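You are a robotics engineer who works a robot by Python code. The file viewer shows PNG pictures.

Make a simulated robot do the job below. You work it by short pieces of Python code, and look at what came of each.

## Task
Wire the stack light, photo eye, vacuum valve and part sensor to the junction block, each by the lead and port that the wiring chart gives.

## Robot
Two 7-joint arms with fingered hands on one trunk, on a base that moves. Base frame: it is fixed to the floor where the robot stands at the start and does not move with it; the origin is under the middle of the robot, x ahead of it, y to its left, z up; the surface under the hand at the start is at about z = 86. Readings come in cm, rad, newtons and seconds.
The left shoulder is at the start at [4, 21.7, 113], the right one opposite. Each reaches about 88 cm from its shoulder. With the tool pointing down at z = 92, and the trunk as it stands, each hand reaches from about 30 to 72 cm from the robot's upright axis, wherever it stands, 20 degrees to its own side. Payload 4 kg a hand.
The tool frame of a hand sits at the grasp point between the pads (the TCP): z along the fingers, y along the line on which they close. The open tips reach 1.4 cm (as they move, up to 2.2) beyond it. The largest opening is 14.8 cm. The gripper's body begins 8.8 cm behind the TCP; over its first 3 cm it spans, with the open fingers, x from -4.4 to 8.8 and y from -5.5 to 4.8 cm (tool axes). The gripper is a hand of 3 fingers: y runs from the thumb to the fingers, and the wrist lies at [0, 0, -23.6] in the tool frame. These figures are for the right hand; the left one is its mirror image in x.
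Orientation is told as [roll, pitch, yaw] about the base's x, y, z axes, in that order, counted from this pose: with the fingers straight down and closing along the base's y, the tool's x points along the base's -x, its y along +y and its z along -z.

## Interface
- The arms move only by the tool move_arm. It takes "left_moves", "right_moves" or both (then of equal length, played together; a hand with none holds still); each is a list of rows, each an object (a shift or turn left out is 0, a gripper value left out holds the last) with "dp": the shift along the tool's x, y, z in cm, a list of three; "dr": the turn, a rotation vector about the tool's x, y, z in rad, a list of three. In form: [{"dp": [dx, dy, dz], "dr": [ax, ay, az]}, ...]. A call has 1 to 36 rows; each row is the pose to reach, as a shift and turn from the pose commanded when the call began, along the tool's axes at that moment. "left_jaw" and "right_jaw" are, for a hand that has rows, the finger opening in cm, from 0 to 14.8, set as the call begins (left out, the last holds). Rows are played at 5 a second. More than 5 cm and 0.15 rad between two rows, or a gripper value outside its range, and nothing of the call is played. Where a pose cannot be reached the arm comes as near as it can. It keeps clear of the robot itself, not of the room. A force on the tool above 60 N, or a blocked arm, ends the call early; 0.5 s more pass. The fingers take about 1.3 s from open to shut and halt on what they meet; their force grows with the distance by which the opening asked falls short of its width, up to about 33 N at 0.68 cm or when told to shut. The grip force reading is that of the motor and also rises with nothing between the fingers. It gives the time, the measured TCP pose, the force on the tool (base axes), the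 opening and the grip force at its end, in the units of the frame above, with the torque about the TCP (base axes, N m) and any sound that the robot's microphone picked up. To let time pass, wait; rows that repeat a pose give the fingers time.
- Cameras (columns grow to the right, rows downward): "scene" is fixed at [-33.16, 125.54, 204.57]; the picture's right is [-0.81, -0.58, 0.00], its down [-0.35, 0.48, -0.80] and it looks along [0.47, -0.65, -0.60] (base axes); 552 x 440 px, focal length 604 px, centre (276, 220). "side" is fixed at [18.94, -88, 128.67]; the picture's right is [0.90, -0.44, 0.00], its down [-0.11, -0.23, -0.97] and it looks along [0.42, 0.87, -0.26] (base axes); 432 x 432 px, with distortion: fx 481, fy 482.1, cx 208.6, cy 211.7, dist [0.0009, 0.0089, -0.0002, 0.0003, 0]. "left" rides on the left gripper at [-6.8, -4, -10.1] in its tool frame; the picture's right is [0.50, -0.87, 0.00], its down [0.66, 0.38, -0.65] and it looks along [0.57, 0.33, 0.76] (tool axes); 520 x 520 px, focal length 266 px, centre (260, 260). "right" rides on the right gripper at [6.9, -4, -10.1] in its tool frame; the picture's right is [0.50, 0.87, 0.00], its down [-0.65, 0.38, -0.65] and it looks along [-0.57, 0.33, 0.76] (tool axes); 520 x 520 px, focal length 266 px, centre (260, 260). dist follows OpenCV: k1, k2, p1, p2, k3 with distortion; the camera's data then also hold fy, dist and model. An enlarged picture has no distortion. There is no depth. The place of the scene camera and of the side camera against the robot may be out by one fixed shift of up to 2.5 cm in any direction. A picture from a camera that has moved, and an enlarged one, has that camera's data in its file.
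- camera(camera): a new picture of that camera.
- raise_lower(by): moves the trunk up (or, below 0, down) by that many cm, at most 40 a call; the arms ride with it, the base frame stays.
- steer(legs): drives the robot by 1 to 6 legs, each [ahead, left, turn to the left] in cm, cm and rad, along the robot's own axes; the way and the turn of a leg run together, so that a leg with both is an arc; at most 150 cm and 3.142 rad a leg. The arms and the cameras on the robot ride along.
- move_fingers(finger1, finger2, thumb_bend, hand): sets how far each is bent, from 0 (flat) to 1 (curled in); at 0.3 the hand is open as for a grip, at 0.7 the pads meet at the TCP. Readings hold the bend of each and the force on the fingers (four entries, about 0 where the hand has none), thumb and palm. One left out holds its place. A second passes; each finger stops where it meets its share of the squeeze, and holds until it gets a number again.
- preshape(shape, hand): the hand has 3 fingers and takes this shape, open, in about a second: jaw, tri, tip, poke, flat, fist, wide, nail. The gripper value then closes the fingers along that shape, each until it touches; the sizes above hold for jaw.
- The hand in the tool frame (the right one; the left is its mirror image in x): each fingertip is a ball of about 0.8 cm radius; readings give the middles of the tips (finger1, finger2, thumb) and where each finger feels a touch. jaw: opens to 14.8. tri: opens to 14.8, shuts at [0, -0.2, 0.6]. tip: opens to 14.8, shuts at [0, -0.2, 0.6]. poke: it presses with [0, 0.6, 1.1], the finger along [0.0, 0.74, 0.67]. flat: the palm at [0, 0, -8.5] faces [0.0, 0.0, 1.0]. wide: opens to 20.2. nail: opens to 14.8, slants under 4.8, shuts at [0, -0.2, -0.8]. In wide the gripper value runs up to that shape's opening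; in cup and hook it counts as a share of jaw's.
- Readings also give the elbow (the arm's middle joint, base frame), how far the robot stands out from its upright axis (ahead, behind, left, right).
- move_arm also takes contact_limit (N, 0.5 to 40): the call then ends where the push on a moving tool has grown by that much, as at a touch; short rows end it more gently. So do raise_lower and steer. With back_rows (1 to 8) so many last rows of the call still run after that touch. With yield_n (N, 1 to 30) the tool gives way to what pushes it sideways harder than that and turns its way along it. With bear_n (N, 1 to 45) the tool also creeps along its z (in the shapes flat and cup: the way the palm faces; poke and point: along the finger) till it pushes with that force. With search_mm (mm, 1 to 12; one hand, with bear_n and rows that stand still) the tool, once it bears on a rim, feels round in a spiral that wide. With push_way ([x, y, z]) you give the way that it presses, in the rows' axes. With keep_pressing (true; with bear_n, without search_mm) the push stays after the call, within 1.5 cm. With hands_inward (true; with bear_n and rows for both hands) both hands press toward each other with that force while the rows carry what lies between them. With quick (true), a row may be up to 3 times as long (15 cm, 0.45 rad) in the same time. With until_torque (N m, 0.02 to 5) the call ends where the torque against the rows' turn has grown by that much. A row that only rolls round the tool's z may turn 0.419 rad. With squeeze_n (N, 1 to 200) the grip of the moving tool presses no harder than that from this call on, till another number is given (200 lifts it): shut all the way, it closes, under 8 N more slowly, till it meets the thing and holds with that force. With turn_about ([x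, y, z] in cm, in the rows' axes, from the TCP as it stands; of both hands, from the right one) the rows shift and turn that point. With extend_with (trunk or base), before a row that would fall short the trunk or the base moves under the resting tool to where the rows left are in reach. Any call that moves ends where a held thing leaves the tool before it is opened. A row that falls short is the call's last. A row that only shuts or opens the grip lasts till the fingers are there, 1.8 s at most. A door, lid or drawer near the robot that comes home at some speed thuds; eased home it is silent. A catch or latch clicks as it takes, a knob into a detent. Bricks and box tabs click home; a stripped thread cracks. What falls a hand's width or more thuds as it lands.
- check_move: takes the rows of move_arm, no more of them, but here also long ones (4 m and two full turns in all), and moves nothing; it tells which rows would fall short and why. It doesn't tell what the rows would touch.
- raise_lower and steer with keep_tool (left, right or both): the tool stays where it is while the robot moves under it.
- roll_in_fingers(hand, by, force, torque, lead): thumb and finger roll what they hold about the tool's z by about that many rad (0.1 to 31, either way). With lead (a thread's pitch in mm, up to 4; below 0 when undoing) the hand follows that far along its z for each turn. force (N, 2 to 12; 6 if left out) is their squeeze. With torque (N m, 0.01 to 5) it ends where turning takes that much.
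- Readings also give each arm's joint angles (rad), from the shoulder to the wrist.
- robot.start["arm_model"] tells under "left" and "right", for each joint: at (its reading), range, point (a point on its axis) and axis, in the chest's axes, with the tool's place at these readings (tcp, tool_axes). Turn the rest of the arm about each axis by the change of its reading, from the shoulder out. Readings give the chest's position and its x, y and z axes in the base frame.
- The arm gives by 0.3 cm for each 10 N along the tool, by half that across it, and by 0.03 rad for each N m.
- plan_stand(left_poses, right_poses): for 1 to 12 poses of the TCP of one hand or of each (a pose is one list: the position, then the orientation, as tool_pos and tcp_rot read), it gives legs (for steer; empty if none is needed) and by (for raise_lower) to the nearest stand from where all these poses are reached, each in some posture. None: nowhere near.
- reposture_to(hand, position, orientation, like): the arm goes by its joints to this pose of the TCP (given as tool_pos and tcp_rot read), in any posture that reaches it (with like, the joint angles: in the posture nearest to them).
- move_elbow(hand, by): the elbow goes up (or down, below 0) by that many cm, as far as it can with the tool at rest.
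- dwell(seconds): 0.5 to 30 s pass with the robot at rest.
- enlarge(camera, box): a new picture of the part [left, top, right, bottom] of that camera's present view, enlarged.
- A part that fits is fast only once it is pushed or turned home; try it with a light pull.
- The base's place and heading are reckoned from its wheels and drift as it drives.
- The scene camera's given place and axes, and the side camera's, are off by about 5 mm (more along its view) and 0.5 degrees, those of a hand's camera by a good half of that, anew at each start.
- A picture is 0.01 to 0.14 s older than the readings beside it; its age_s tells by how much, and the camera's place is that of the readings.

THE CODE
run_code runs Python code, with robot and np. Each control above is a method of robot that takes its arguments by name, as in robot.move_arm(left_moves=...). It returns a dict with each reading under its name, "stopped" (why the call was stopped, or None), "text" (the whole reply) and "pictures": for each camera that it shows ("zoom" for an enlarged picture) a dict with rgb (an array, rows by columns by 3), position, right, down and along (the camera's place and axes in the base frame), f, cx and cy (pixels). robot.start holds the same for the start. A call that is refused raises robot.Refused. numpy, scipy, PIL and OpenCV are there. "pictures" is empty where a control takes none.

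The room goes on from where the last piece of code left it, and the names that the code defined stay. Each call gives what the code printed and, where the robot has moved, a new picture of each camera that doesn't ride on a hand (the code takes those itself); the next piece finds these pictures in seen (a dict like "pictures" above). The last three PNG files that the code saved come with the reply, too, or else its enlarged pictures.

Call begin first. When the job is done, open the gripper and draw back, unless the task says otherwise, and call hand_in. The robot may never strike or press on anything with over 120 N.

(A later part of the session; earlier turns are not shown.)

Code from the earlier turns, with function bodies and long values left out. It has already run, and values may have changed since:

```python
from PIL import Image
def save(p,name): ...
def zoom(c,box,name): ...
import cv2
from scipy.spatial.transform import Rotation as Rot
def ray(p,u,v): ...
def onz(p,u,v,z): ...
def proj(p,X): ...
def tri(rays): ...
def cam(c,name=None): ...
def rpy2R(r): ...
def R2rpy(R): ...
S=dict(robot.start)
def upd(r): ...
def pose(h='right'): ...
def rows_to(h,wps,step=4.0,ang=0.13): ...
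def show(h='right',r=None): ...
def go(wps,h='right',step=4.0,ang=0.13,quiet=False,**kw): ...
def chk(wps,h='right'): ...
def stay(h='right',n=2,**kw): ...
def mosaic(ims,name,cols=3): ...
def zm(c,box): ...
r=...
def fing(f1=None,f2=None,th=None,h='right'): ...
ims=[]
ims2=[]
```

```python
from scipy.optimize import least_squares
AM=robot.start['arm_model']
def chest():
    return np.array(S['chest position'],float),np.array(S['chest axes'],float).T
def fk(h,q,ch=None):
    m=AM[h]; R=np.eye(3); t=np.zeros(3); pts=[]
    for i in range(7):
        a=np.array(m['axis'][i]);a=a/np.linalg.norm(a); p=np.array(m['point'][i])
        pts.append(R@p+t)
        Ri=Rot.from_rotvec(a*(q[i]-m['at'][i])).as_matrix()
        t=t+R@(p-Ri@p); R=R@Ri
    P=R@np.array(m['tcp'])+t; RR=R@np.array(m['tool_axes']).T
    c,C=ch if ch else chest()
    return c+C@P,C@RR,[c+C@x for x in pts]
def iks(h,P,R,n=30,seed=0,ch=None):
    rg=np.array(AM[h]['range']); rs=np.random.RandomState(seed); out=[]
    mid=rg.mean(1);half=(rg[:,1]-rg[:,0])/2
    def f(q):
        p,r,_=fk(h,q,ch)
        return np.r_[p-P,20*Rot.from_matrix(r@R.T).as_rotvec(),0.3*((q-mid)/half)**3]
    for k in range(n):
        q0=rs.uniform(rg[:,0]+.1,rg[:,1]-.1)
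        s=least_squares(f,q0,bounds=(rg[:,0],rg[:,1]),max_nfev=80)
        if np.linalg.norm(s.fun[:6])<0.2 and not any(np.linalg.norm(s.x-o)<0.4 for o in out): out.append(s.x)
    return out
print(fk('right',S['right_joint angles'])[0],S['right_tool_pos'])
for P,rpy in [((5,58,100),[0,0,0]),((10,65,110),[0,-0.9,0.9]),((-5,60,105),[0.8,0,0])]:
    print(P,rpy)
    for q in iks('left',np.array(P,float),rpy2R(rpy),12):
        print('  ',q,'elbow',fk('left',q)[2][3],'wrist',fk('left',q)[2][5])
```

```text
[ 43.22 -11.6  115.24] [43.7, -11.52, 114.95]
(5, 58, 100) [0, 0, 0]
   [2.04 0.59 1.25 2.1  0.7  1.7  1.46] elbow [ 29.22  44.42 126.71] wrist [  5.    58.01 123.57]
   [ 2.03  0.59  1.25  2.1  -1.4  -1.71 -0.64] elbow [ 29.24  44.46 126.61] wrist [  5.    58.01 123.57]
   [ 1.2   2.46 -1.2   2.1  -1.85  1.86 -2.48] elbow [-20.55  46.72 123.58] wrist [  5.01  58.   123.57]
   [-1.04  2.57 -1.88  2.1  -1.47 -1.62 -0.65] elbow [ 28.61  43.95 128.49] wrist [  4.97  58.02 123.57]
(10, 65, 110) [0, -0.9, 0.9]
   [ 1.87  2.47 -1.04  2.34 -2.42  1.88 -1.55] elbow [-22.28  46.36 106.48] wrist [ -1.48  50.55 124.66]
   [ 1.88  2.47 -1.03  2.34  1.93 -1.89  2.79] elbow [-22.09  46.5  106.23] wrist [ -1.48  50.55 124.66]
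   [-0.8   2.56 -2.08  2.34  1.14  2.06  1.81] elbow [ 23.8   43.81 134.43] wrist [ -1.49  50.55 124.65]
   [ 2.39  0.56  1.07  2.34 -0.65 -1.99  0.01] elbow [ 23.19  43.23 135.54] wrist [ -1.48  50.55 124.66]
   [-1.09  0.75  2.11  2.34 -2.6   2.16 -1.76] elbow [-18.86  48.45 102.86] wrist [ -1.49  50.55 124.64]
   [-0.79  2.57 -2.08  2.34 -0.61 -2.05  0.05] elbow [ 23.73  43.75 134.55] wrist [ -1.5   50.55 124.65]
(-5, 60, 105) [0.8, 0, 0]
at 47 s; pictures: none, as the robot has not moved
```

```python
def Rw(rv,R): return Rot.from_rotvec(rv).as_matrix()@R
pl,Rl=pose('left')
W1=((40,55,120),Rw([0.5,-0.4,0],Rl))
W2=((20,80,110),Rw([0,0,0.6],Rw([0.6,-0.5,0],Rl)))
W3=((-5,80,90),Rw([0,0,1.0],Rw([0.6,-0.5,0],Rl)))
W4=((-10,65,70),Rw([0,0,1.2],Rw([0.3,-0.3,0],Rl)))
r=chk([W1,W2],'left')
r=chk([W1,W2,W3,W4],'left')
```

```text
left hand would fall short: row 5, 6, 7, 8, 9 (row 5: joint 1, 5 at its end (1 is at the shoulder); short by 1.9 cm and 0.035 rad; another posture of the arm reaches the last pose; with extend_with the robot looks for a place from which the rows are in reach)
left fingertips at the last pose, as now bent (base frame): [[23.3, 85.6, 115.1], [11.8, 80.2, 108.7], [24.8, 75.5, 105.3]]
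left hand would fall short: row 5, 6, 7, 8, 9, 10, 11, 12, 13, 14, 15, 16, 17, 18 (row 5: joint 1, 5 at its end (1 is at the shoulder); short by 1.9 cm and 0.035 rad; another posture of the arm reaches the last pose; with extend_with the robot looks for a place from which the rows are in reach)
left fingertips at the last pose, as now bent (base frame): [[-11.0, 72.7, 72.7], [-16.5, 60.3, 68.6], [-2.6, 62.8, 67.1]]
at 47 s; pictures: scene, side
```

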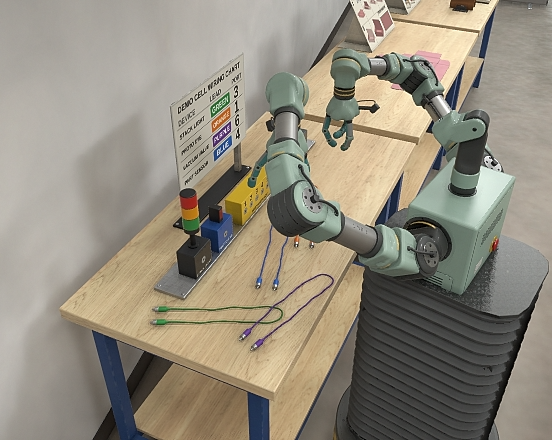

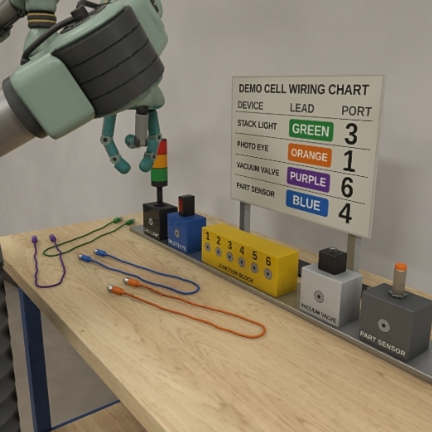

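```python
def pr(h,q):
    p,R,pts=fk(h,q); print(np.array(q),'tcp',p,'z',R[:,2],'elb',pts[3],'wr',pts[5])
q0=np.array(S['left_joint angles'])
for q in [q0,[2.3,1.2,-1.77,1.2,-1.9,2.2,-1.68],[1.8,1.4,-1.77,1.0,-1.9,1.6,-1.68],[1.0,1.3,-1.2,1.0,-1.9,1.0,-1.68],[0.2,1.0,-0.8,1.0,-1.9,0.6,-1.68],[-0.4,0.5,-0.3,0.8,-1.9,0.3,-1.68],[0,0.3,0,0.2,-1.9,0.,-1.68],[-0.6,0.4,0.6,1.5,-1.9,0.,-1.68]]:
    pr('left',q)
```

```text
[ 2.53  0.83 -1.76  1.71 -1.92  2.62 -1.68] tcp [ 35.56  27.34 124.23] z [ 0. -0. -1.] elb [ 19.84  46.51 134.75] wr [ 35.49  27.39 147.8 ]
[ 2.3   1.2  -1.77  1.2  -1.9   2.2  -1.68] tcp [ 47.29  49.29 117.  ] z [ 0.31 -0.36 -0.88] elb [ 16.31  54.63 123.18] wr [ 39.95  57.81 137.72]
[ 1.8   1.4  -1.77  1.   -1.9   1.6  -1.68] tcp [44.36 70.6  93.22] z [ 0.3  -0.01 -0.95] elb [ 13.    57.15 114.47] wr [ 37.35  70.81 115.72]
[ 1.    1.3  -1.2   1.   -1.9   1.   -1.68] tcp [49.89 71.7  79.84] z [ 0.43  0.18 -0.89] elb [ 15.08  56.1  107.16] wr [ 39.72  67.57 100.7 ]
[ 0.2   1.   -0.8   1.   -1.9   0.6  -1.68] tcp [37.27 57.73 50.82] z [ 0.32  0.01 -0.95] elb [10.34 51.23 92.28] wr [29.68 57.55 73.13]
[-0.4   0.5  -0.3   0.8  -1.9   0.3  -1.68] tcp [ 5.54 43.33 32.41] z [ 0.18 -0.03 -0.98] elb [-6.   38.39 81.95] wr [ 1.36 44.07 55.6 ]
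[ 0.    0.3   0.    0.2  -1.9   0.   -1.68] tcp [14.28 47.5  29.44] z [ 0.2   0.29 -0.94] elb [ 7.01 32.45 78.09] wr [ 9.59 40.67 51.51]
[-0.6   0.4   0.6   1.5  -1.9   0.   -1.68] tcp [25.07 66.55 64.81] z [ 0.77  0.55 -0.34] elb [-12.56  37.45  84.36] wr [ 7.   53.68 72.76]
at 47 s; pictures: none, as the robot has not moved
```

```python
def repo(h,q=None,P=None,R=None):
    if P is None: P,R,_=fk(h,q)
    kw={} if q is None else {'like':[float(x) for x in q]}
    r=upd(robot.reposture_to(hand=h,position=[float(x) for x in P],orientation=[float(x) for x in R2rpy(R)],**kw))
    show(h); print('  q',S[h+'_joint angles'],'elbow',S[h+'_elbow'])
    return r
Q=[[2.3,1.25,-1.77,1.1,-1.9,2.0,-1.68],[1.8,1.5,-1.6,0.5,-1.9,1.0,-1.68],[0.9,1.4,-0.9,0.4,-1.9,0.6,-1.68],[0.0,1.0,-0.2,0.5,-1.9,0.5,-1.68],[-0.6,0.5,0.0,0.7,-1.9,0.5,-1.68]]
for q in Q: pr('left',q)
repo('left',Q[0]); repo('left',Q[1])
p=cam('left','l.png')
```

```text
[ 2.3   1.25 -1.77  1.1  -1.9   2.   -1.68] tcp [ 49.42  56.24 116.74] z [ 0.49 -0.27 -0.83] elb [ 15.07  55.39 122.07] wr [ 37.97  62.66 136.32]
[ 1.8   1.5  -1.6   0.5  -1.9   1.   -1.68] tcp [ 32.47  96.51 100.78] z [ 0.46  0.58 -0.68] elb [  9.45  57.88 114.16] wr [ 21.67  82.88 116.69]
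[ 0.9   1.4  -0.9   0.4  -1.9   0.6  -1.68] tcp [31.97 99.89 92.92] z [ 0.36  0.74 -0.57] elb [ 11.84  57.25 109.14] wr [ 23.38  82.54 106.37]
[ 0.    1.   -0.2   0.5  -1.9   0.5  -1.68] tcp [23.86 83.22 56.95] z [ 0.27  0.45 -0.85] elb [ 6.95 52.07 92.75] wr [17.42 72.65 77.01]
[-0.6   0.5   0.    0.7  -1.9   0.5  -1.68] tcp [-11.44  50.26  35.69] z [-0.05 -0.   -1.  ] elb [-11.61  39.17  84.83] wr [-10.22  50.28  59.23]
left pos [49.31, 56.29, 116.79] rot [-0.549, -0.236, 0.688] F [0.2, 0.2, 0.6] w 14.78 g 0.1 stop None t 50.1
  q [2.267, 1.262, -1.695, 1.119, -1.944, 2.035, -1.682] elbow [14.95, 55.6, 121.92]
left pos [32.4, 96.68, 100.68] rot [-0.31, -0.78, 1.327] F [-0.3, 0.4, 0.6] w 14.78 g 0.1 stop None t 52.2
  q [1.819, 1.52, -1.593, 0.536, -1.934, 1.016, -1.67] elbow [8.67, 58.08, 114.33]
at 52 s; pictures: scene, side, l.png
```

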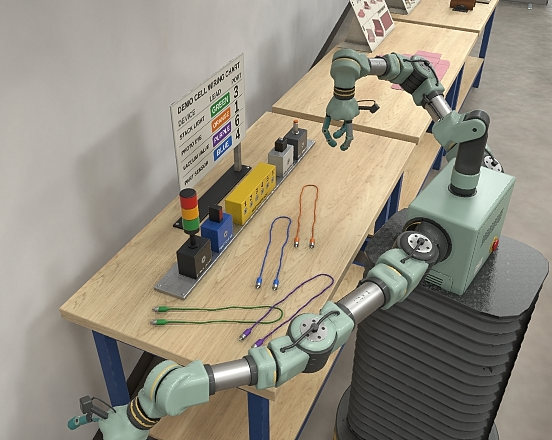

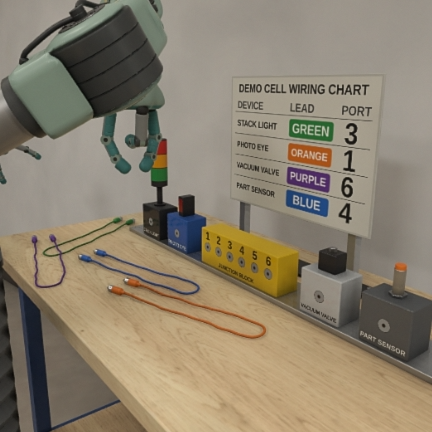

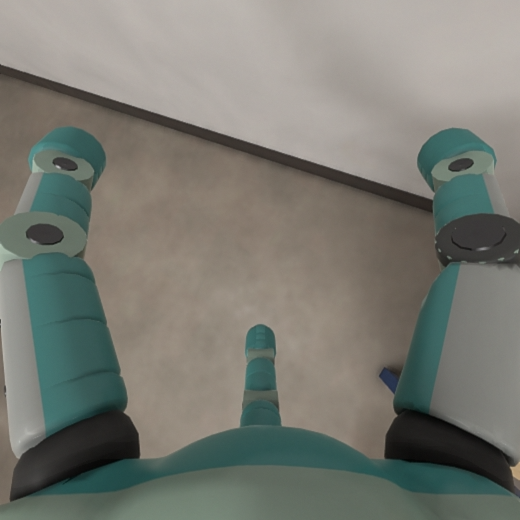

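```python
Q=[[0.9,1.45,-0.7,0.25,-1.9,0.6,-1.68],[-0.2,1.15,0.0,0.25,-1.9,0.5,-1.68],[-0.6,0.6,0.0,0.6,-1.9,0.5,-1.68]]
for q in Q: pr('left',q)
for q in Q: repo('left',q)
```

```text
[ 0.9   1.45 -0.7   0.25 -1.9   0.6  -1.68] tcp [ 23.97 104.    97.4 ] z [ 0.3   0.8  -0.52] elb [ 10.3   57.97 110.85] wr [ 16.78  85.12 109.54]
[-0.2   1.15  0.    0.25 -1.9   0.5  -1.68] tcp [ 5.41 95.89 68.02] z [-0.01  0.65 -0.76] elb [ 3.92 55.26 97.77] wr [ 5.56 80.49 85.86]
[-0.6   0.6   0.    0.6  -1.9   0.5  -1.68] tcp [-14.35  58.99  38.96] z [-0.14  0.11 -0.98] elb [-10.6   42.53  86.42] wr [-11.16  56.39  62.17]
left pos [23.92, 104.08, 97.44] rot [-0.158, -1.022, 1.392] F [0.2, 0.0, -0.4] w 14.78 g 0.1 stop None t 54.6
  q [1.312, 1.454, -1.536, 0.192, -1.372, 0.546, -1.759] elbow [10.91, 57.68, 111.26]
left pos [5.18, 95.9, 67.88] rot [0.332, -0.64, 1.06] F [0.2, -0.1, 0.9] w 14.78 g 0.1 stop None t 58.5
  q [-0.222, 1.173, -0.178, 0.26, -1.696, 0.469, -1.669] elbow [3.54, 54.91, 97.9]
left pos [-14.23, 58.94, 38.92] rot [0.172, -0.03, 1.073] F [0.2, 0.1, -1.2] w 14.78 g 0.2 stop None t 61.2
  q [-0.597, 0.618, -0.068, 0.59, -1.813, 0.473, -1.693] elbow [-10.34, 42.55, 86.54]
at 61 s; pictures: scene, side
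```

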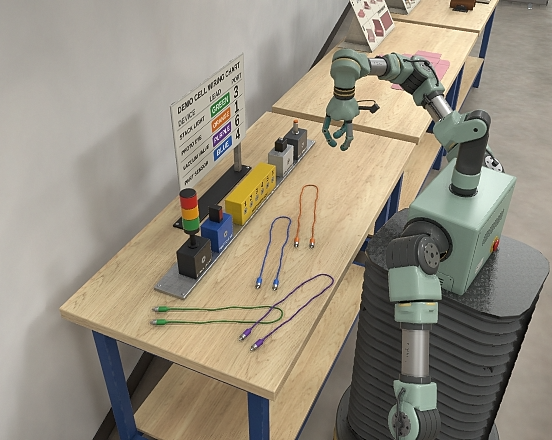

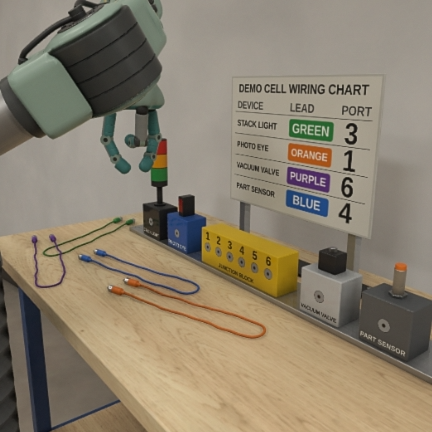

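```python
fing(0.45,0.45,None); fing(None,None,0.4); upd(robot.dwell(seconds=1))
for f2 in [0.85,0.9,0.95]:
    fing(0.5,None,0.45); fing(None,f2,None); upd(robot.dwell(seconds=0.7))
    for b,t in [(0.6,0.57),(0.64,0.62)]:
        fing(b,None,t)
    cam('right','r%d.png'%int(f2*100))
```

```text
(0.45, 0.45, None) [0.45, 0.45, 0.99] [[4.64, 2.66, 0.6], [-4.7, 2.69, 0.59], [-0.01, 2.79, -3.78]] [0.1, 0.0, 0.0, 0.0, 0.0, 0.0] 4.95 0.1
(None, None, 0.4) [0.45, 0.45, 0.5] [[4.64, 2.66, 0.6], [-4.7, 2.69, 0.59], [0.05, -5.28, 0.81]] [0.0, 0.0, 0.1, 0.1, 0.0, 0.1] 7.69 0.0
(0.5, None, 0.45) [0.49, 0.45, 0.44] [[4.03, 2.31, 0.64], [-4.7, 2.69, 0.59], [0.0, -5.33, 0.56]] [0.1, 0.1, 0.0, 0.1, 0.0, 0.0] 7.21 0.0
(None, 0.85, None) [0.49, 0.84, 0.45] [[4.03, 2.31, 0.64], [0.91, -0.52, -1.59], [0.0, -5.33, 0.56]] [0.0, 0.0, 0.1, 0.0, 0.0, 0.1] 7.19 0.2
(0.6, None, 0.57) [0.6, 0.85, 0.58] [[2.25, 1.34, 0.57], [1.17, -0.7, -1.71], [-0.03, -2.5, 0.03]] [0.0, 0.0, 0.1, 0.1, 0.0, 0.0] 3.03 0.1
(0.64, None, 0.62) [0.64, 0.85, 0.63] [[1.71, 0.95, 0.65], [1.17, -0.7, -1.71], [-0.03, -1.62, 0.05]] [0.0, 0.1, 0.1, 0.0, 0.0, 0.0] 1.58 0.0
(0.5, None, 0.45) [0.5, 0.85, 0.38] [[3.83, 2.26, 0.58], [1.17, -0.7, -1.71], [-0.01, -4.36, 0.15]] [0.0, 0.0, 0.1, 0.0, 0.0, 0.0] 6.15 0.0
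(None, 0.9, None) [0.5, 0.9, 0.4] [[3.83, 2.26, 0.58], [1.5, -0.79, -2.66], [0.01, -4.28, -0.11]] [0.1, 0.0, 0.1, 0.1, 0.0, 0.1] 6.02 0.1
(0.6, None, 0.57) [0.6, 0.9, 0.58] [[2.32, 1.32, 0.58], [1.5, -0.79, -2.66], [0.06, -2.47, -0.1]] [0.0, 0.0, 0.0, 0.1, 0.0, 0.0] 3.03 0.1
(0.64, None, 0.62) [0.64, 0.9, 0.63] [[1.66, 1.03, 0.6], [1.5, -0.79, -2.66], [0.0, -1.69, -0.03]] [0.0, 0.0, 0.1, 0.0, 0.1, 0.0] 1.6 0.1
(0.5, None, 0.45) [0.5, 0.9, 0.39] [[3.96, 2.28, 0.61], [1.5, -0.79, -2.66], [0.03, -4.34, 0.12]] [0.0, 0.0, 0.0, 0.1, 0.1, 0.0] 6.09 0.0
(None, 0.95, None) [0.5, 0.95, 0.4] [[3.96, 2.28, 0.61], [1.87, -0.98, -3.63], [0.06, -4.18, -0.06]] [0.1, 0.0, 0.0, 0.1, 0.0, 0.0] 6.06 0.1
(0.6, None, 0.57) [0.6, 0.95, 0.57] [[2.29, 1.28, 0.58], [1.87, -0.98, -3.63], [-0.04, -2.5, -0.1]] [0.0, 0.1, 0.1, 0.1, 0.0, 0.0] 3.04 0.0
(0.64, None, 0.62) [0.64, 0.95, 0.63] [[1.77, 0.93, 0.63], [1.87, -0.98, -3.63], [-0.02, -1.62, 0.02]] [0.1, 0.0, 0.0, 0.0, 0.1, 0.1] 1.62 0.1
at 80 s; pictures: scene, side, r85.png, r90.png, r95.png
```

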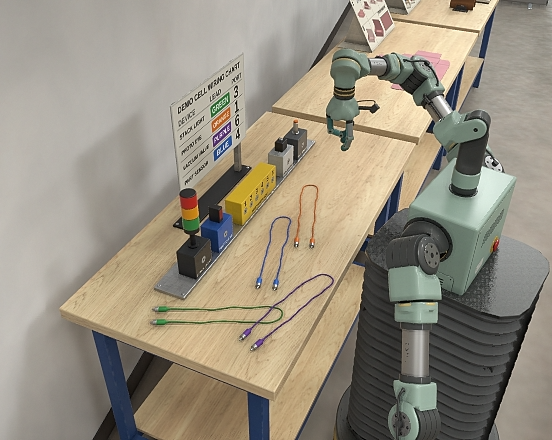

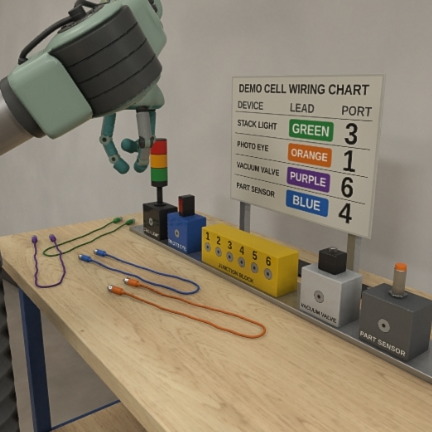

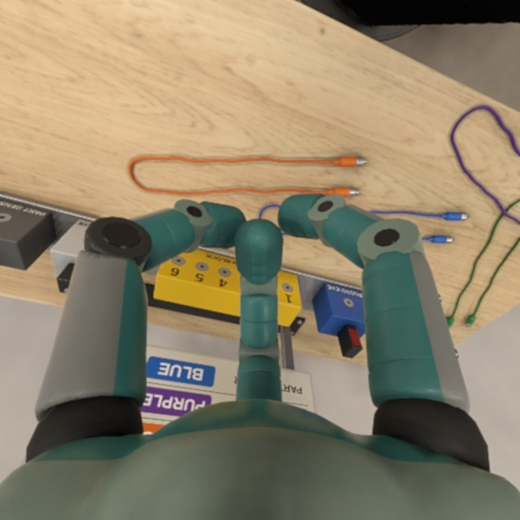

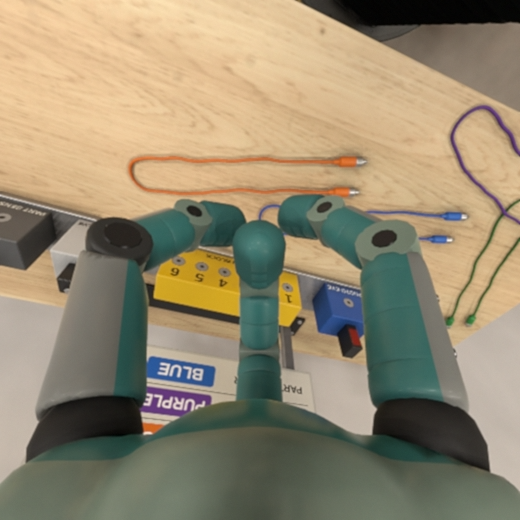

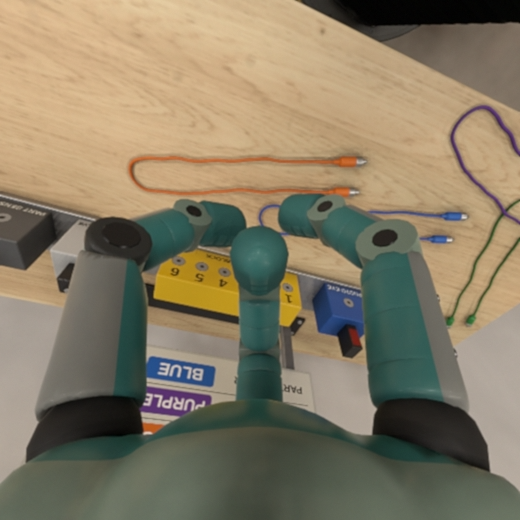

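```python
fing(0.4,None,0.3)
upd(robot.preshape(shape='wide',hand='right'))
print(S['right_fingertips'])
views=[]
def view(tag=None):
    p=cam('right'); p['tool']=pose(); views.append(p); return p
ims=[]
for P,rpy in [((52,-30,106),[0,0,-0.3]),((52,-12,104),[0,0,-0.3]),((50,6,104),[0,0,-0.3]),((44,18,106),[0,0,0.0])]:
    go([(P,rpy2R(rpy))]); stay(n=1); ims.append(view()['rgb']); print(S['right_joint angles'])
mosaic(ims,'m.png',2)
```

```text
(0.4, None, 0.3) [0.42, 0.95, 0.23] [[5.28, 2.94, 0.76], [1.87, -0.98, -3.63], [0.01, -8.11, 0.61]] [0.0, 0.0, 0.0, 0.0, 0.0, 0.0] 10.79 0.1
[[9.51, 5.5, -1.06], [-9.18, 5.22, -0.94], [0.0, -10.94, -1.32]]
right pos [52.09, -29.94, 106.07] rot [-0.002, 0.002, -0.298] F [-0.4, 0.1, 0.1] w 20.1 g 0.1 stop None t 83.6
[1.984, 0.798, -1.695, 1.508, -2.068, 2.196, 1.813]
right pos [51.92, -12.0, 104.08] rot [0.003, -0.003, -0.299] F [0.7, -0.7, -0.1] w 20.1 g 0.0 stop None t 85.6
[1.855, 0.463, -1.543, 1.545, -2.061, 2.14, 2.234]
right pos [50.01, 5.74, 103.96] rot [-0.002, -0.002, -0.299] F [0.0, -0.1, 0.6] w 20.1 g 0.0 stop None t 87.5
[1.841, 0.028, -1.503, 1.285, -2.066, 2.126, 2.421]
right pos [44.16, 18.08, 105.97] rot [-0.002, 0.006, -0.005] F [0.5, 0.1, -0.6] w 20.1 g 0.0 stop None t 89.4
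[1.916, -0.279, -1.485, 1.073, -1.997, 2.121, 2.238]
at 90 s; pictures: scene, side, m.png
```

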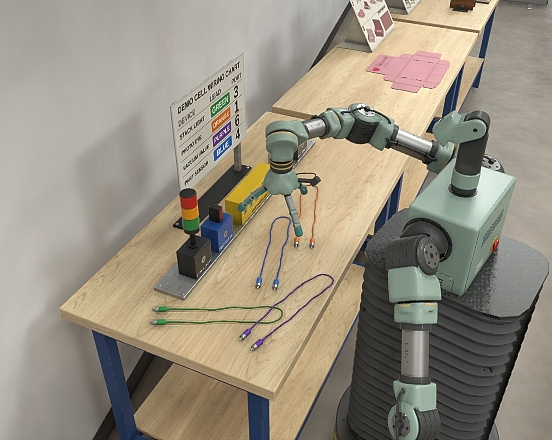

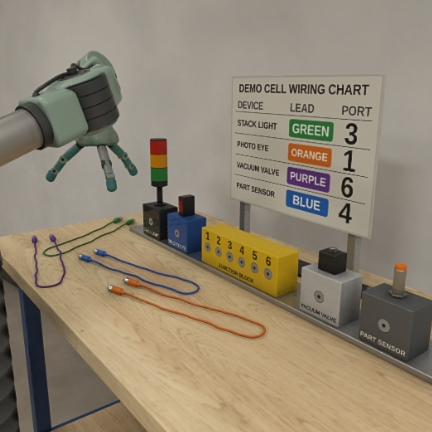

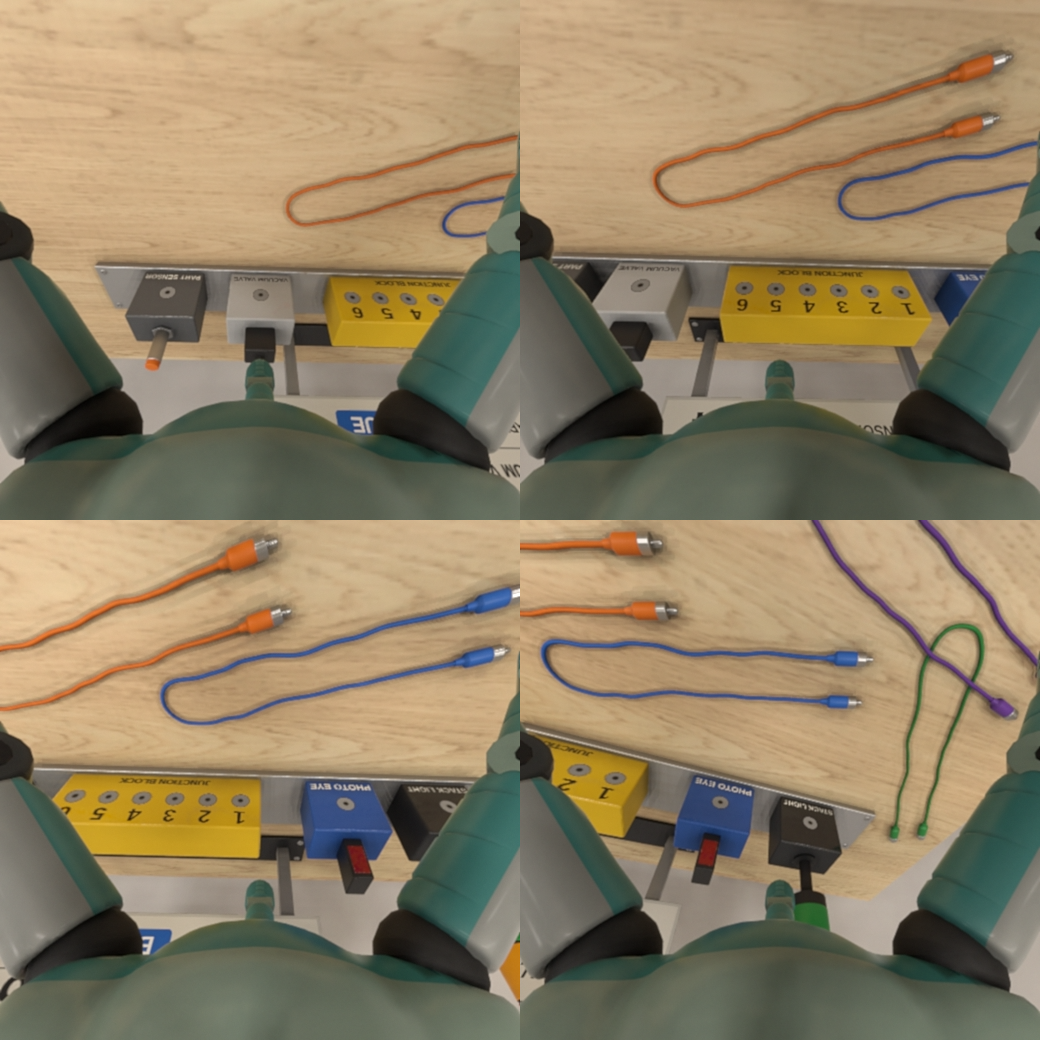

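```python
from scipy import ndimage as ndi
def hole(p,uv,rpx,win):
    g=np.asarray(p['rgb']).astype(float).max(2)
    H,W=g.shape;u,v=uv
    if not(win+3<u<W-win-3 and win+3<v<H-win-3): return None
    s=max(0.7,rpx*0.6)
    lg=np.log(g+10)
    d=ndi.gaussian_filter(lg,s*2.2)-ndi.gaussian_filter(lg,s)
    yy,xx=np.mgrid[:H,:W]
    m=(xx+.5-u)**2+(yy+.5-v)**2<win**2
    j,i=np.unravel_index(np.argmax(np.where(m,d,-9)),g.shape)
    c=np.array([i,j],float)
    for it in range(4):
        rr=np.hypot(xx-c[0],yy-c[1])
        ring=g[(rr>rpx*1.3)&(rr<rpx*1.9+1)]; bg=np.median(ring); lo=g[rr<max(1,rpx*.5)].min()
        w=np.clip((bg-g)/(bg-lo+1e-6)-0.3,0,0.45)*(rr<rpx*1.4+0.7)
        if w.sum()<=0: return None
        c=np.array([(w*xx).sum(),(w*yy).sum()])/w.sum()
    return c+0.5,(bg-lo)/bg
man={0:{'sensor':(167,293),'valve':(260,295),'6':(352,297),'5':(380,299),'4':(408,299)},
     1:{'valve':(120,285),'6':(225,288),'5':(256,289),'4':(287,290),'3':(318,290),'2':(349,291),'1':(380,292)},
     2:{'6':(77,276),'5':(109,277),'4':(142,278),'3':(175,279),'2':(207,279),'1':(241,280),'eye':(346,284),'stack':(448,287)},
     3:{'2':(59,250),'1':(95,258),'eye':(199,282),'stack':(290,302)}}
obs={}
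for k,d in man.items():
    for n,uv in d.items():
        h=hole(views[k],uv,1.9,3.5); obs.setdefault(n,[]).append((k,h[0]))
SK={}
for n,l in obs.items():
    if len(l)>1:
        X,e=tri([ray(views[k],*uv) for k,uv in l]); SK[n]=X; print(n,X,np.array(e))
SK['sensor']=onz(views[0],*obs['sensor'][0][1],SK['valve'][2]); print(SK['sensor'])
```

```text
valve [ 71.55 -25.3   91.15] [0.03 0.03]
6 [ 69.17 -12.61  91.14] [0.02 0.05 0.03]
5 [68.41 -8.71 91.16] [0.02 0.06 0.04]
4 [67.65 -4.82 91.18] [0.02 0.06 0.05]
3 [66.92 -0.92 91.17] [0.05 0.05]
2 [66.3   3.05 91.04] [0.06 0.1  0.06]
1 [65.54  6.96 91.05] [0.07 0.12 0.07]
eye [63.5  19.82 90.71] [0.05 0.05]
stack [61.   32.7  90.76] [0.08 0.08]
[ 74.03 -38.    91.15]
at 90 s; pictures: none, as the robot has not moved
```

```python
OBS=[]  # (campose dict, name, uv in base-res px, sigma)
def slim(p): return {k:(np.array(v,float) if k in('position','right','down','along') else v) for k,v in p.items() if k!='rgb'}
for n,l in obs.items():
    for k,uv in l: OBS.append((slim(views[k]),n,uv,0.35))
def zbox(p,X,half):
    u,v=proj(p,X); H,W=p['rgb'].shape[:2]
    u=np.clip(u,half,W-half);v=np.clip(v,half,H-half)
    return [int(u-half),int(v-half),int(u-half)+2*half,int(v-half)+2*half]
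def mark(img,uv,col=(255,0,0),r=6):
    cv2.circle(img,(int(uv[0]),int(uv[1])),r,col,1)
def look_sockets(names,c='right',half=43,store=None,winc=0.6):
    p=cam(c); out=[];ims=[]
    for n in names:
        uv=proj(p,SK[n]); H,W=p['rgb'].shape[:2]
        if not(15<uv[0]<W-15 and 15<uv[1]<H-15): continue
        z=zm(c,zbox(p,SK[n],half)); dist=(SK[n]-z['position'])@z['along']
        h=hole(z,proj(z,SK[n]),0.22*z['f']/dist,winc*z['f']/dist)
        im=np.array(z['rgb']).astype(np.uint8).copy()
        if h is not None:
            mark(im,h[0],r=14); out.append((slim(z),n,h[0],1.0,h[1]))
        cv2.putText(im,n+(' %.2f'%h[1] if h else ''),(5,25),0,0.8,(255,255,255),2)
        ims.append(cv2.resize(im,(260,260)))
    return p,out,ims
new=[];IM=[];full=[]
for P,rpy,names in [((48,12,108),[0,0,0.7],['stack','eye','1']),((54,-8,106),[0,0,0.7],['eye','1','3','4']),((58,-28,106),[0,0,0.5],['3','6','valve']),((56,-26,106),[0,0,-0.7],['valve','sensor','6'])]:
    go([(P,rpy2R(rpy))]); stay(n=1)
    p,o,ims=look_sockets(names); new+=o; IM+=ims; full.append(p['rgb'])
mosaic(IM,'m.png',5); mosaic(full,'m2.png',2)
```

```text
right pos [48.07, 11.88, 108.07] rot [-0.002, 0.0, 0.701] F [0.2, 0.3, -1.5] w 20.1 g 0.0 stop None t 91.4
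right pos [53.88, -8.01, 105.98] rot [-0.001, -0.002, 0.706] F [-0.5, -0.4, 0.8] w 20.1 g 0.1 stop None t 93.4
right pos [57.99, -27.85, 105.94] rot [0.007, -0.004, 0.495] F [-0.4, -0.5, 0.2] w 20.1 g 0.0 stop None t 95.7
right pos [55.97, -26.13, 105.96] rot [-0.002, -0.005, -0.7] F [-0.4, 0.7, -0.4] w 20.1 g 0.0 stop None t 98.5
at 99 s; pictures: scene, side, m.png, m2.png
```

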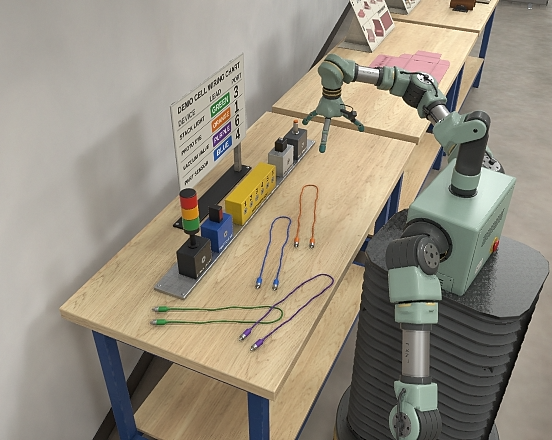

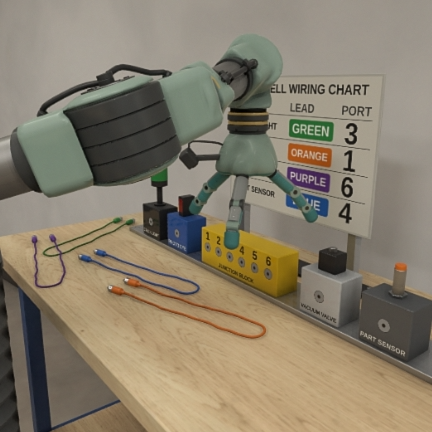

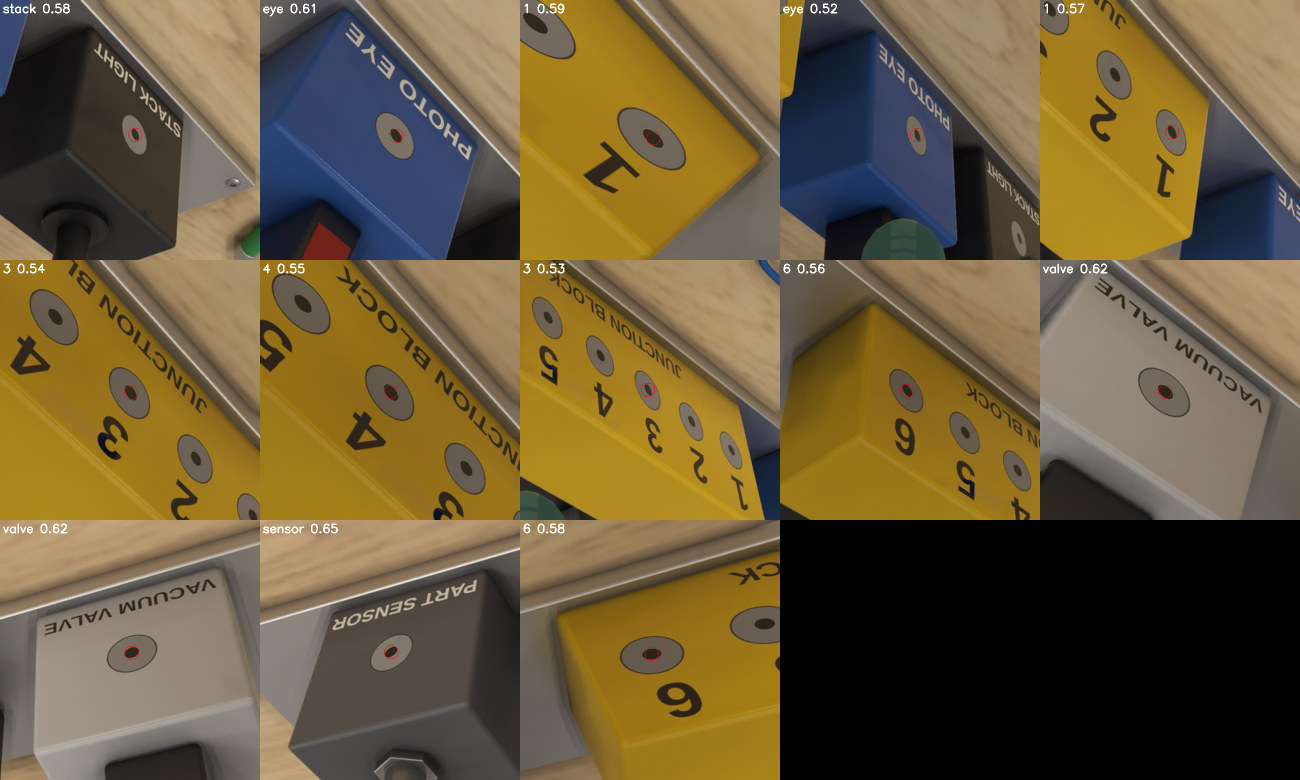

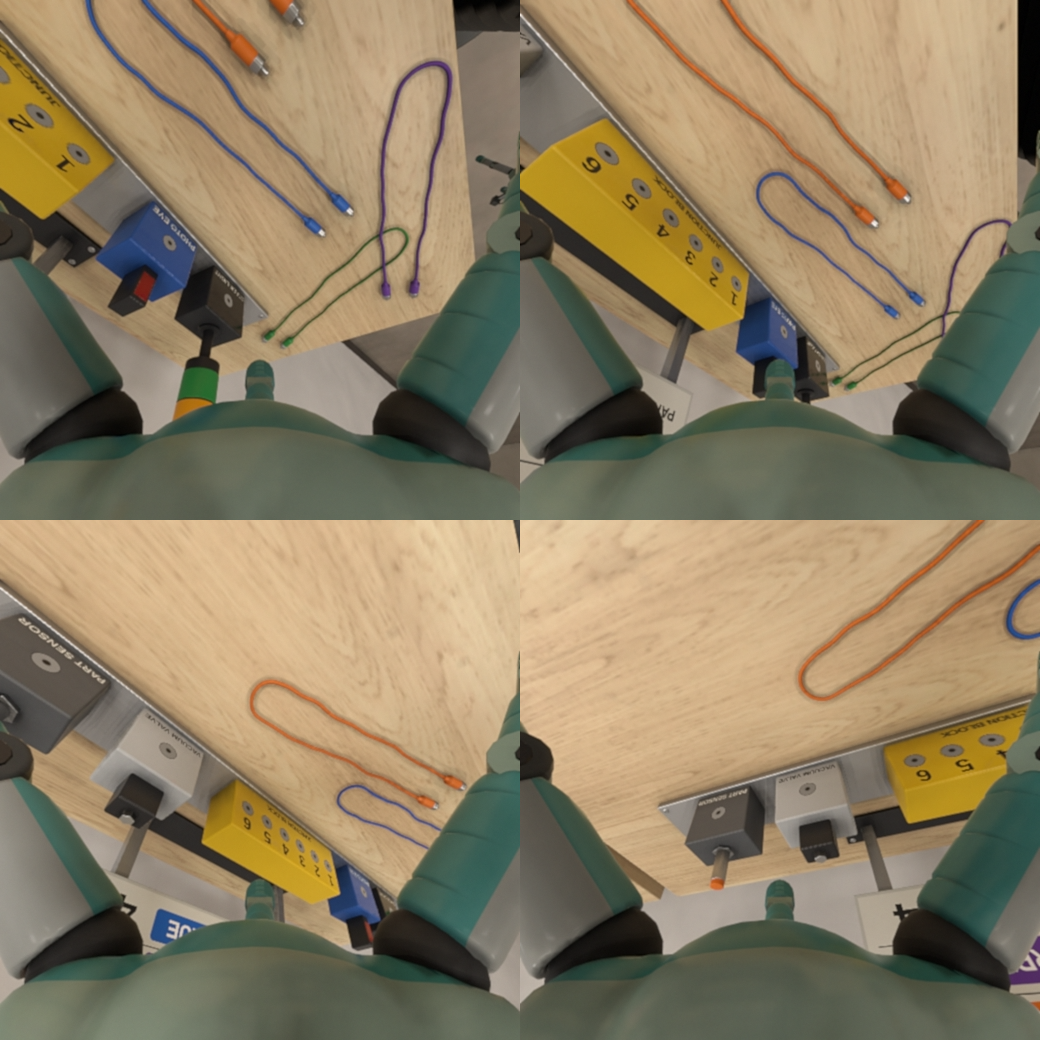

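```python
OBS+=[o[:4] for o in new]
F1=np.array([1.62,0.93,0.62]);TH=np.array([0,-1.72,0.0]);MID=(F1+TH)/2
def Gtool(tilt):
    l=(F1-TH)/np.linalg.norm(F1-TH); w0=np.array([0,0,1.])-l*l[2]; w0/=np.linalg.norm(w0); a0=np.cross(l,w0)
    a=np.cos(tilt)*a0+np.sin(tilt)*w0; w=np.cos(tilt)*w0-np.sin(tilt)*a0
    return np.column_stack([a,l,w])
def Gworld(h,pitch=0):
    a=np.array([np.cos(h)*np.cos(pitch),np.sin(h)*np.cos(pitch),np.sin(pitch)]); l=np.array([np.sin(h),-np.cos(h),0]); return np.column_stack([a,l,np.cross(a,l)])
TILT=np.radians(28)
def gpose(P,h,tilt=None,pitch=0):
    R=Gworld(h,pitch)@Gtool(TILT if tilt is None else tilt).T
    return np.array(P,float)-R@MID,R
print(Gtool(TILT),np.linalg.det(Gtool(TILT)))
H0=np.radians(10.4); N=np.array([np.cos(H0),np.sin(H0),0])
def iknear(h,P,R,q0):
    rg=np.array(AM[h]['range']); mid=rg.mean(1);half=(rg[:,1]-rg[:,0])/2
    def f(q):
        p,r,_=fk(h,q)
        return np.r_[p-P,20*Rot.from_matrix(r@R.T).as_rotvec(),0.3*((q-mid)/half)**3]
    s=least_squares(f,np.clip(q0,rg[:,0]+.01,rg[:,1]-.01),bounds=(rg[:,0],rg[:,1])); return s.x,np.linalg.norm(s.fun[:6])
q0=np.array([1.9,0.4,-1.5,1.5,-2,2,-0.8])
for n in ['sensor','valve','6','4','1','eye','stack']:
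    P,R=gpose(SK[n]-N*2.5,H0); q,e=iknear('right',P,R,q0); print(n,q,round(e,2),'elb',fk('right',q)[2][3])
for n,P,h in [('or',(44,2,86.8),120),('bl',(46,26,86.8),117),('pu',(36,43,86.8),89)]:
    P,R=gpose(P,np.radians(h)); q,e=iknear('right',P,R,q0-np.array([0,0,0,0,0,0,1.6])); print(n,q,round(e,2),'elb',fk('right',q)[2][3])
```

```text
[[ 0.71  0.51 -0.49]
 [-0.54  0.84  0.1 ]
 [ 0.46  0.2   0.87]] 0.9999999999999999
sensor [ 1.65  0.75 -1.77  1.17 -2.15  1.23 -0.97] 0.0 elb [ 32.63 -44.25 114.32]
valve [ 1.72  0.61 -1.88  1.43 -2.27  1.32 -0.58] 0.0 elb [ 35.15 -40.31 116.46]
6 [ 1.77  0.37 -1.95  1.49 -2.29  1.39 -0.31] 0.0 elb [ 38.39 -32.34 118.59]
4 [ 1.78  0.2  -1.97  1.45 -2.27  1.43 -0.21] 0.0 elb [ 39.61 -26.07 119.32]
1 [ 1.76 -0.09 -1.94  1.24 -2.25  1.51 -0.18] 0.0 elb [ 39.53 -15.58 118.4 ]
eye [ 1.54 -0.4  -1.59  0.84 -2.66  1.76 -0.43] 0.86 elb [ 36.26  -4.6  111.58]
stack [ 1.5  -0.4  -1.57  1.01 -2.64  1.53 -0.19] 8.3 elb [ 36.21  -4.6  110.55]
or [ 1.48  0.51 -1.64  1.86 -1.8   1.17 -2.1 ] 0.0 elb [ 36.99 -36.96 109.71]
bl [ 1.49 -0.15 -1.65  1.25 -1.79  1.14 -1.98] 0.0 elb [ 39.41 -13.38 109.7 ]
pu [ 1.29 -0.4  -1.57  1.37 -2.5   1.18 -1.02] 5.79 elb [ 35.03  -4.6  103.83]
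at 99 s; pictures: none, as the robot has not moved
```

```python
go([((50,-20,110),rpy2R([0,0,0.0]))],right_jaw=10)
upd(robot.preshape(shape='tip',hand='right'))
fing(0.45,0.7,0.35); fing(None,1.0,None); fing(0.52,None,0.48)
P,R=gpose(SK['6']-N*14+[0,0,12],H0)
go([((52,-18,108),rpy2R([0,0,1.5])),(P,R)]); stay(n=1)
print(S['right_joint angles'])
p,o,ims=look_sockets(['valve','6','4','3']); new=o; IM=ims; full=[p['rgb']]
mosaic(IM,'m.png',4); mosaic(full,'m2.png',1)
```

```text
right pos [50.01, -20.05, 110.09] rot [0.001, 0.005, 0.001] F [0.5, -0.9, 0.0] w 11.22 g 7.4 stop None t 100.6
(0.45, 0.7, 0.35) [0.45, 0.68, 0.38] [[4.7, 2.66, 0.59], [-0.87, 0.51, 0.62], [-0.01, -7.32, 0.52]] [0.1, 0.0, 0.1, 0.1, 0.0, 0.1] 9.6 0.1
(None, 1.0, None) [0.45, 0.93, 0.35] [[4.7, 2.66, 0.59], [1.96, -1.07, -3.07], [-0.01, -7.32, 0.52]] [0.0, 0.0, 0.1, 0.0, 0.0, 0.1] 9.55 0.0
(0.52, None, 0.48) [0.52, 1.0, 0.36] [[3.6, 2.11, 0.6], [1.77, -1.0, -4.57], [0.02, -4.51, 0.28]] [0.0, 0.0, 0.0, 0.0, 0.0, 0.1] 6.03 0.0
right pos [54.54, -15.08, 103.02] rot [-0.115, 0.517, 2.696] F [0.1, 0.2, -0.2] w 5.37 g 0.2 stop None t 111.1
[2.082, 0.553, -1.897, 1.969, -2.22, 1.649, -0.237]
at 111 s; pictures: scene, side, m.png, m2.png
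```

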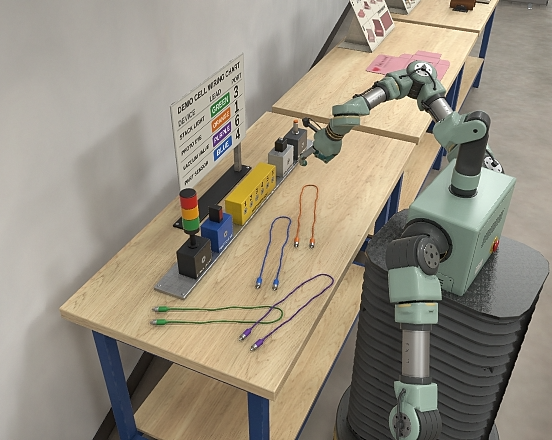

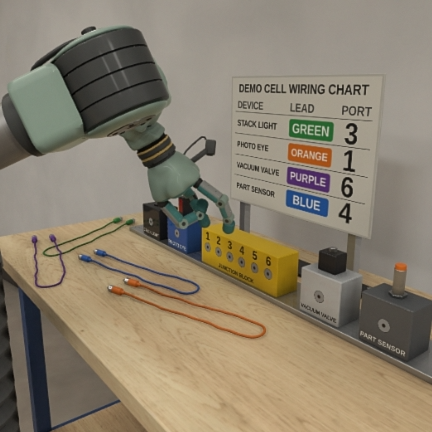

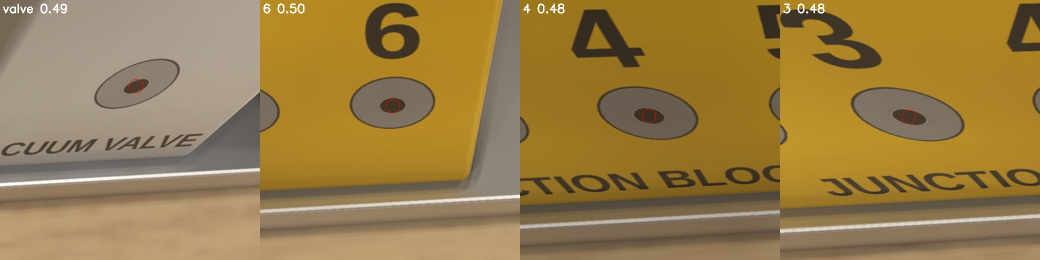

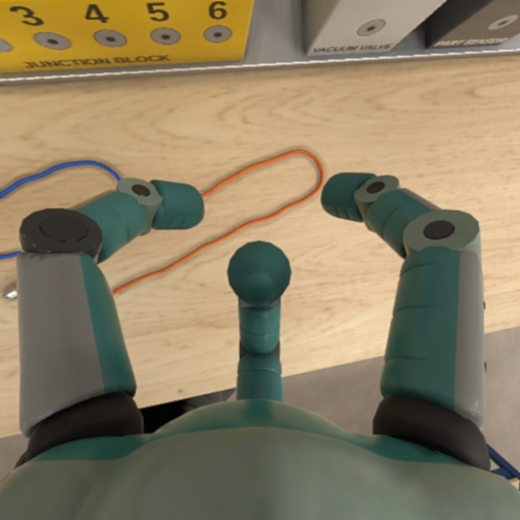

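```python
def hole(p,uv,rpx,win):
    g=ndi.gaussian_filter(np.asarray(p['rgb']).astype(float).max(2),0.8)
    H,W=g.shape;u,v=uv
    if not(5<u<W-5 and 5<v<H-5): return None
    s=max(0.7,rpx*0.5); lg=np.log(g+10)
    d=ndi.gaussian_filter(lg,s*2.2)-ndi.gaussian_filter(lg,s)
    yy,xx=np.mgrid[:H,:W]
    m=(xx+.5-u)**2+(yy+.5-v)**2<win**2
    j,i=np.unravel_index(np.argmax(np.where(m,d,-9)),g.shape)
    rr=np.hypot(xx-i,yy-j)
    bg=np.percentile(g[(rr>rpx*1.4)&(rr<rpx*2.0+1)],60); lo=np.median(g[rr<max(1,rpx*.35)])
    lab,_=ndi.label((g<(bg+lo)/2)&(rr<rpx*2.5))
    if lab[j,i]==0: return None
    mk=lab==lab[j,i]
    return np.array([xx[mk].mean(),yy[mk].mean()])+0.5,(bg-lo)/bg
new=[];IM=[]
p,o,ims=look_sockets(['valve','6','4','3']); new+=o; IM+=ims
for n,dd,dz,names in [('4',7,4,['6','5','4','3']),('1',8,5,['3','2','1']),('valve',8,6,['6','valve']),('sensor',8,4,['sensor'])]:
    P,R=gpose(SK[n]-N*dd+[0,0,dz],H0); go([(P,R)]); stay(n=1)
    p,o,ims=look_sockets(names); new+=o; IM+=ims
mosaic(IM,'m.png',5)
```

```text
right pos [59.76, -6.12, 95.02] rot [-0.113, 0.517, 2.694] F [-0.5, 0.0, -0.7] w 5.37 g 0.0 stop None t 112.8
right pos [56.94, 5.2, 95.78] rot [-0.11, 0.51, 2.692] F [-0.3, 0.6, 0.3] w 5.37 g 0.1 stop None t 114.6
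right pos [62.74, -26.78, 96.92] rot [-0.11, 0.51, 2.693] F [0.7, 0.2, 0.3] w 5.37 g 0.1 stop None t 117.4
right pos [65.25, -39.41, 94.95] rot [-0.12, 0.513, 2.7] F [0.4, -0.2, -0.4] w 5.37 g 0.0 stop None t 119.3
at 120 s; pictures: scene, side, m.png
```

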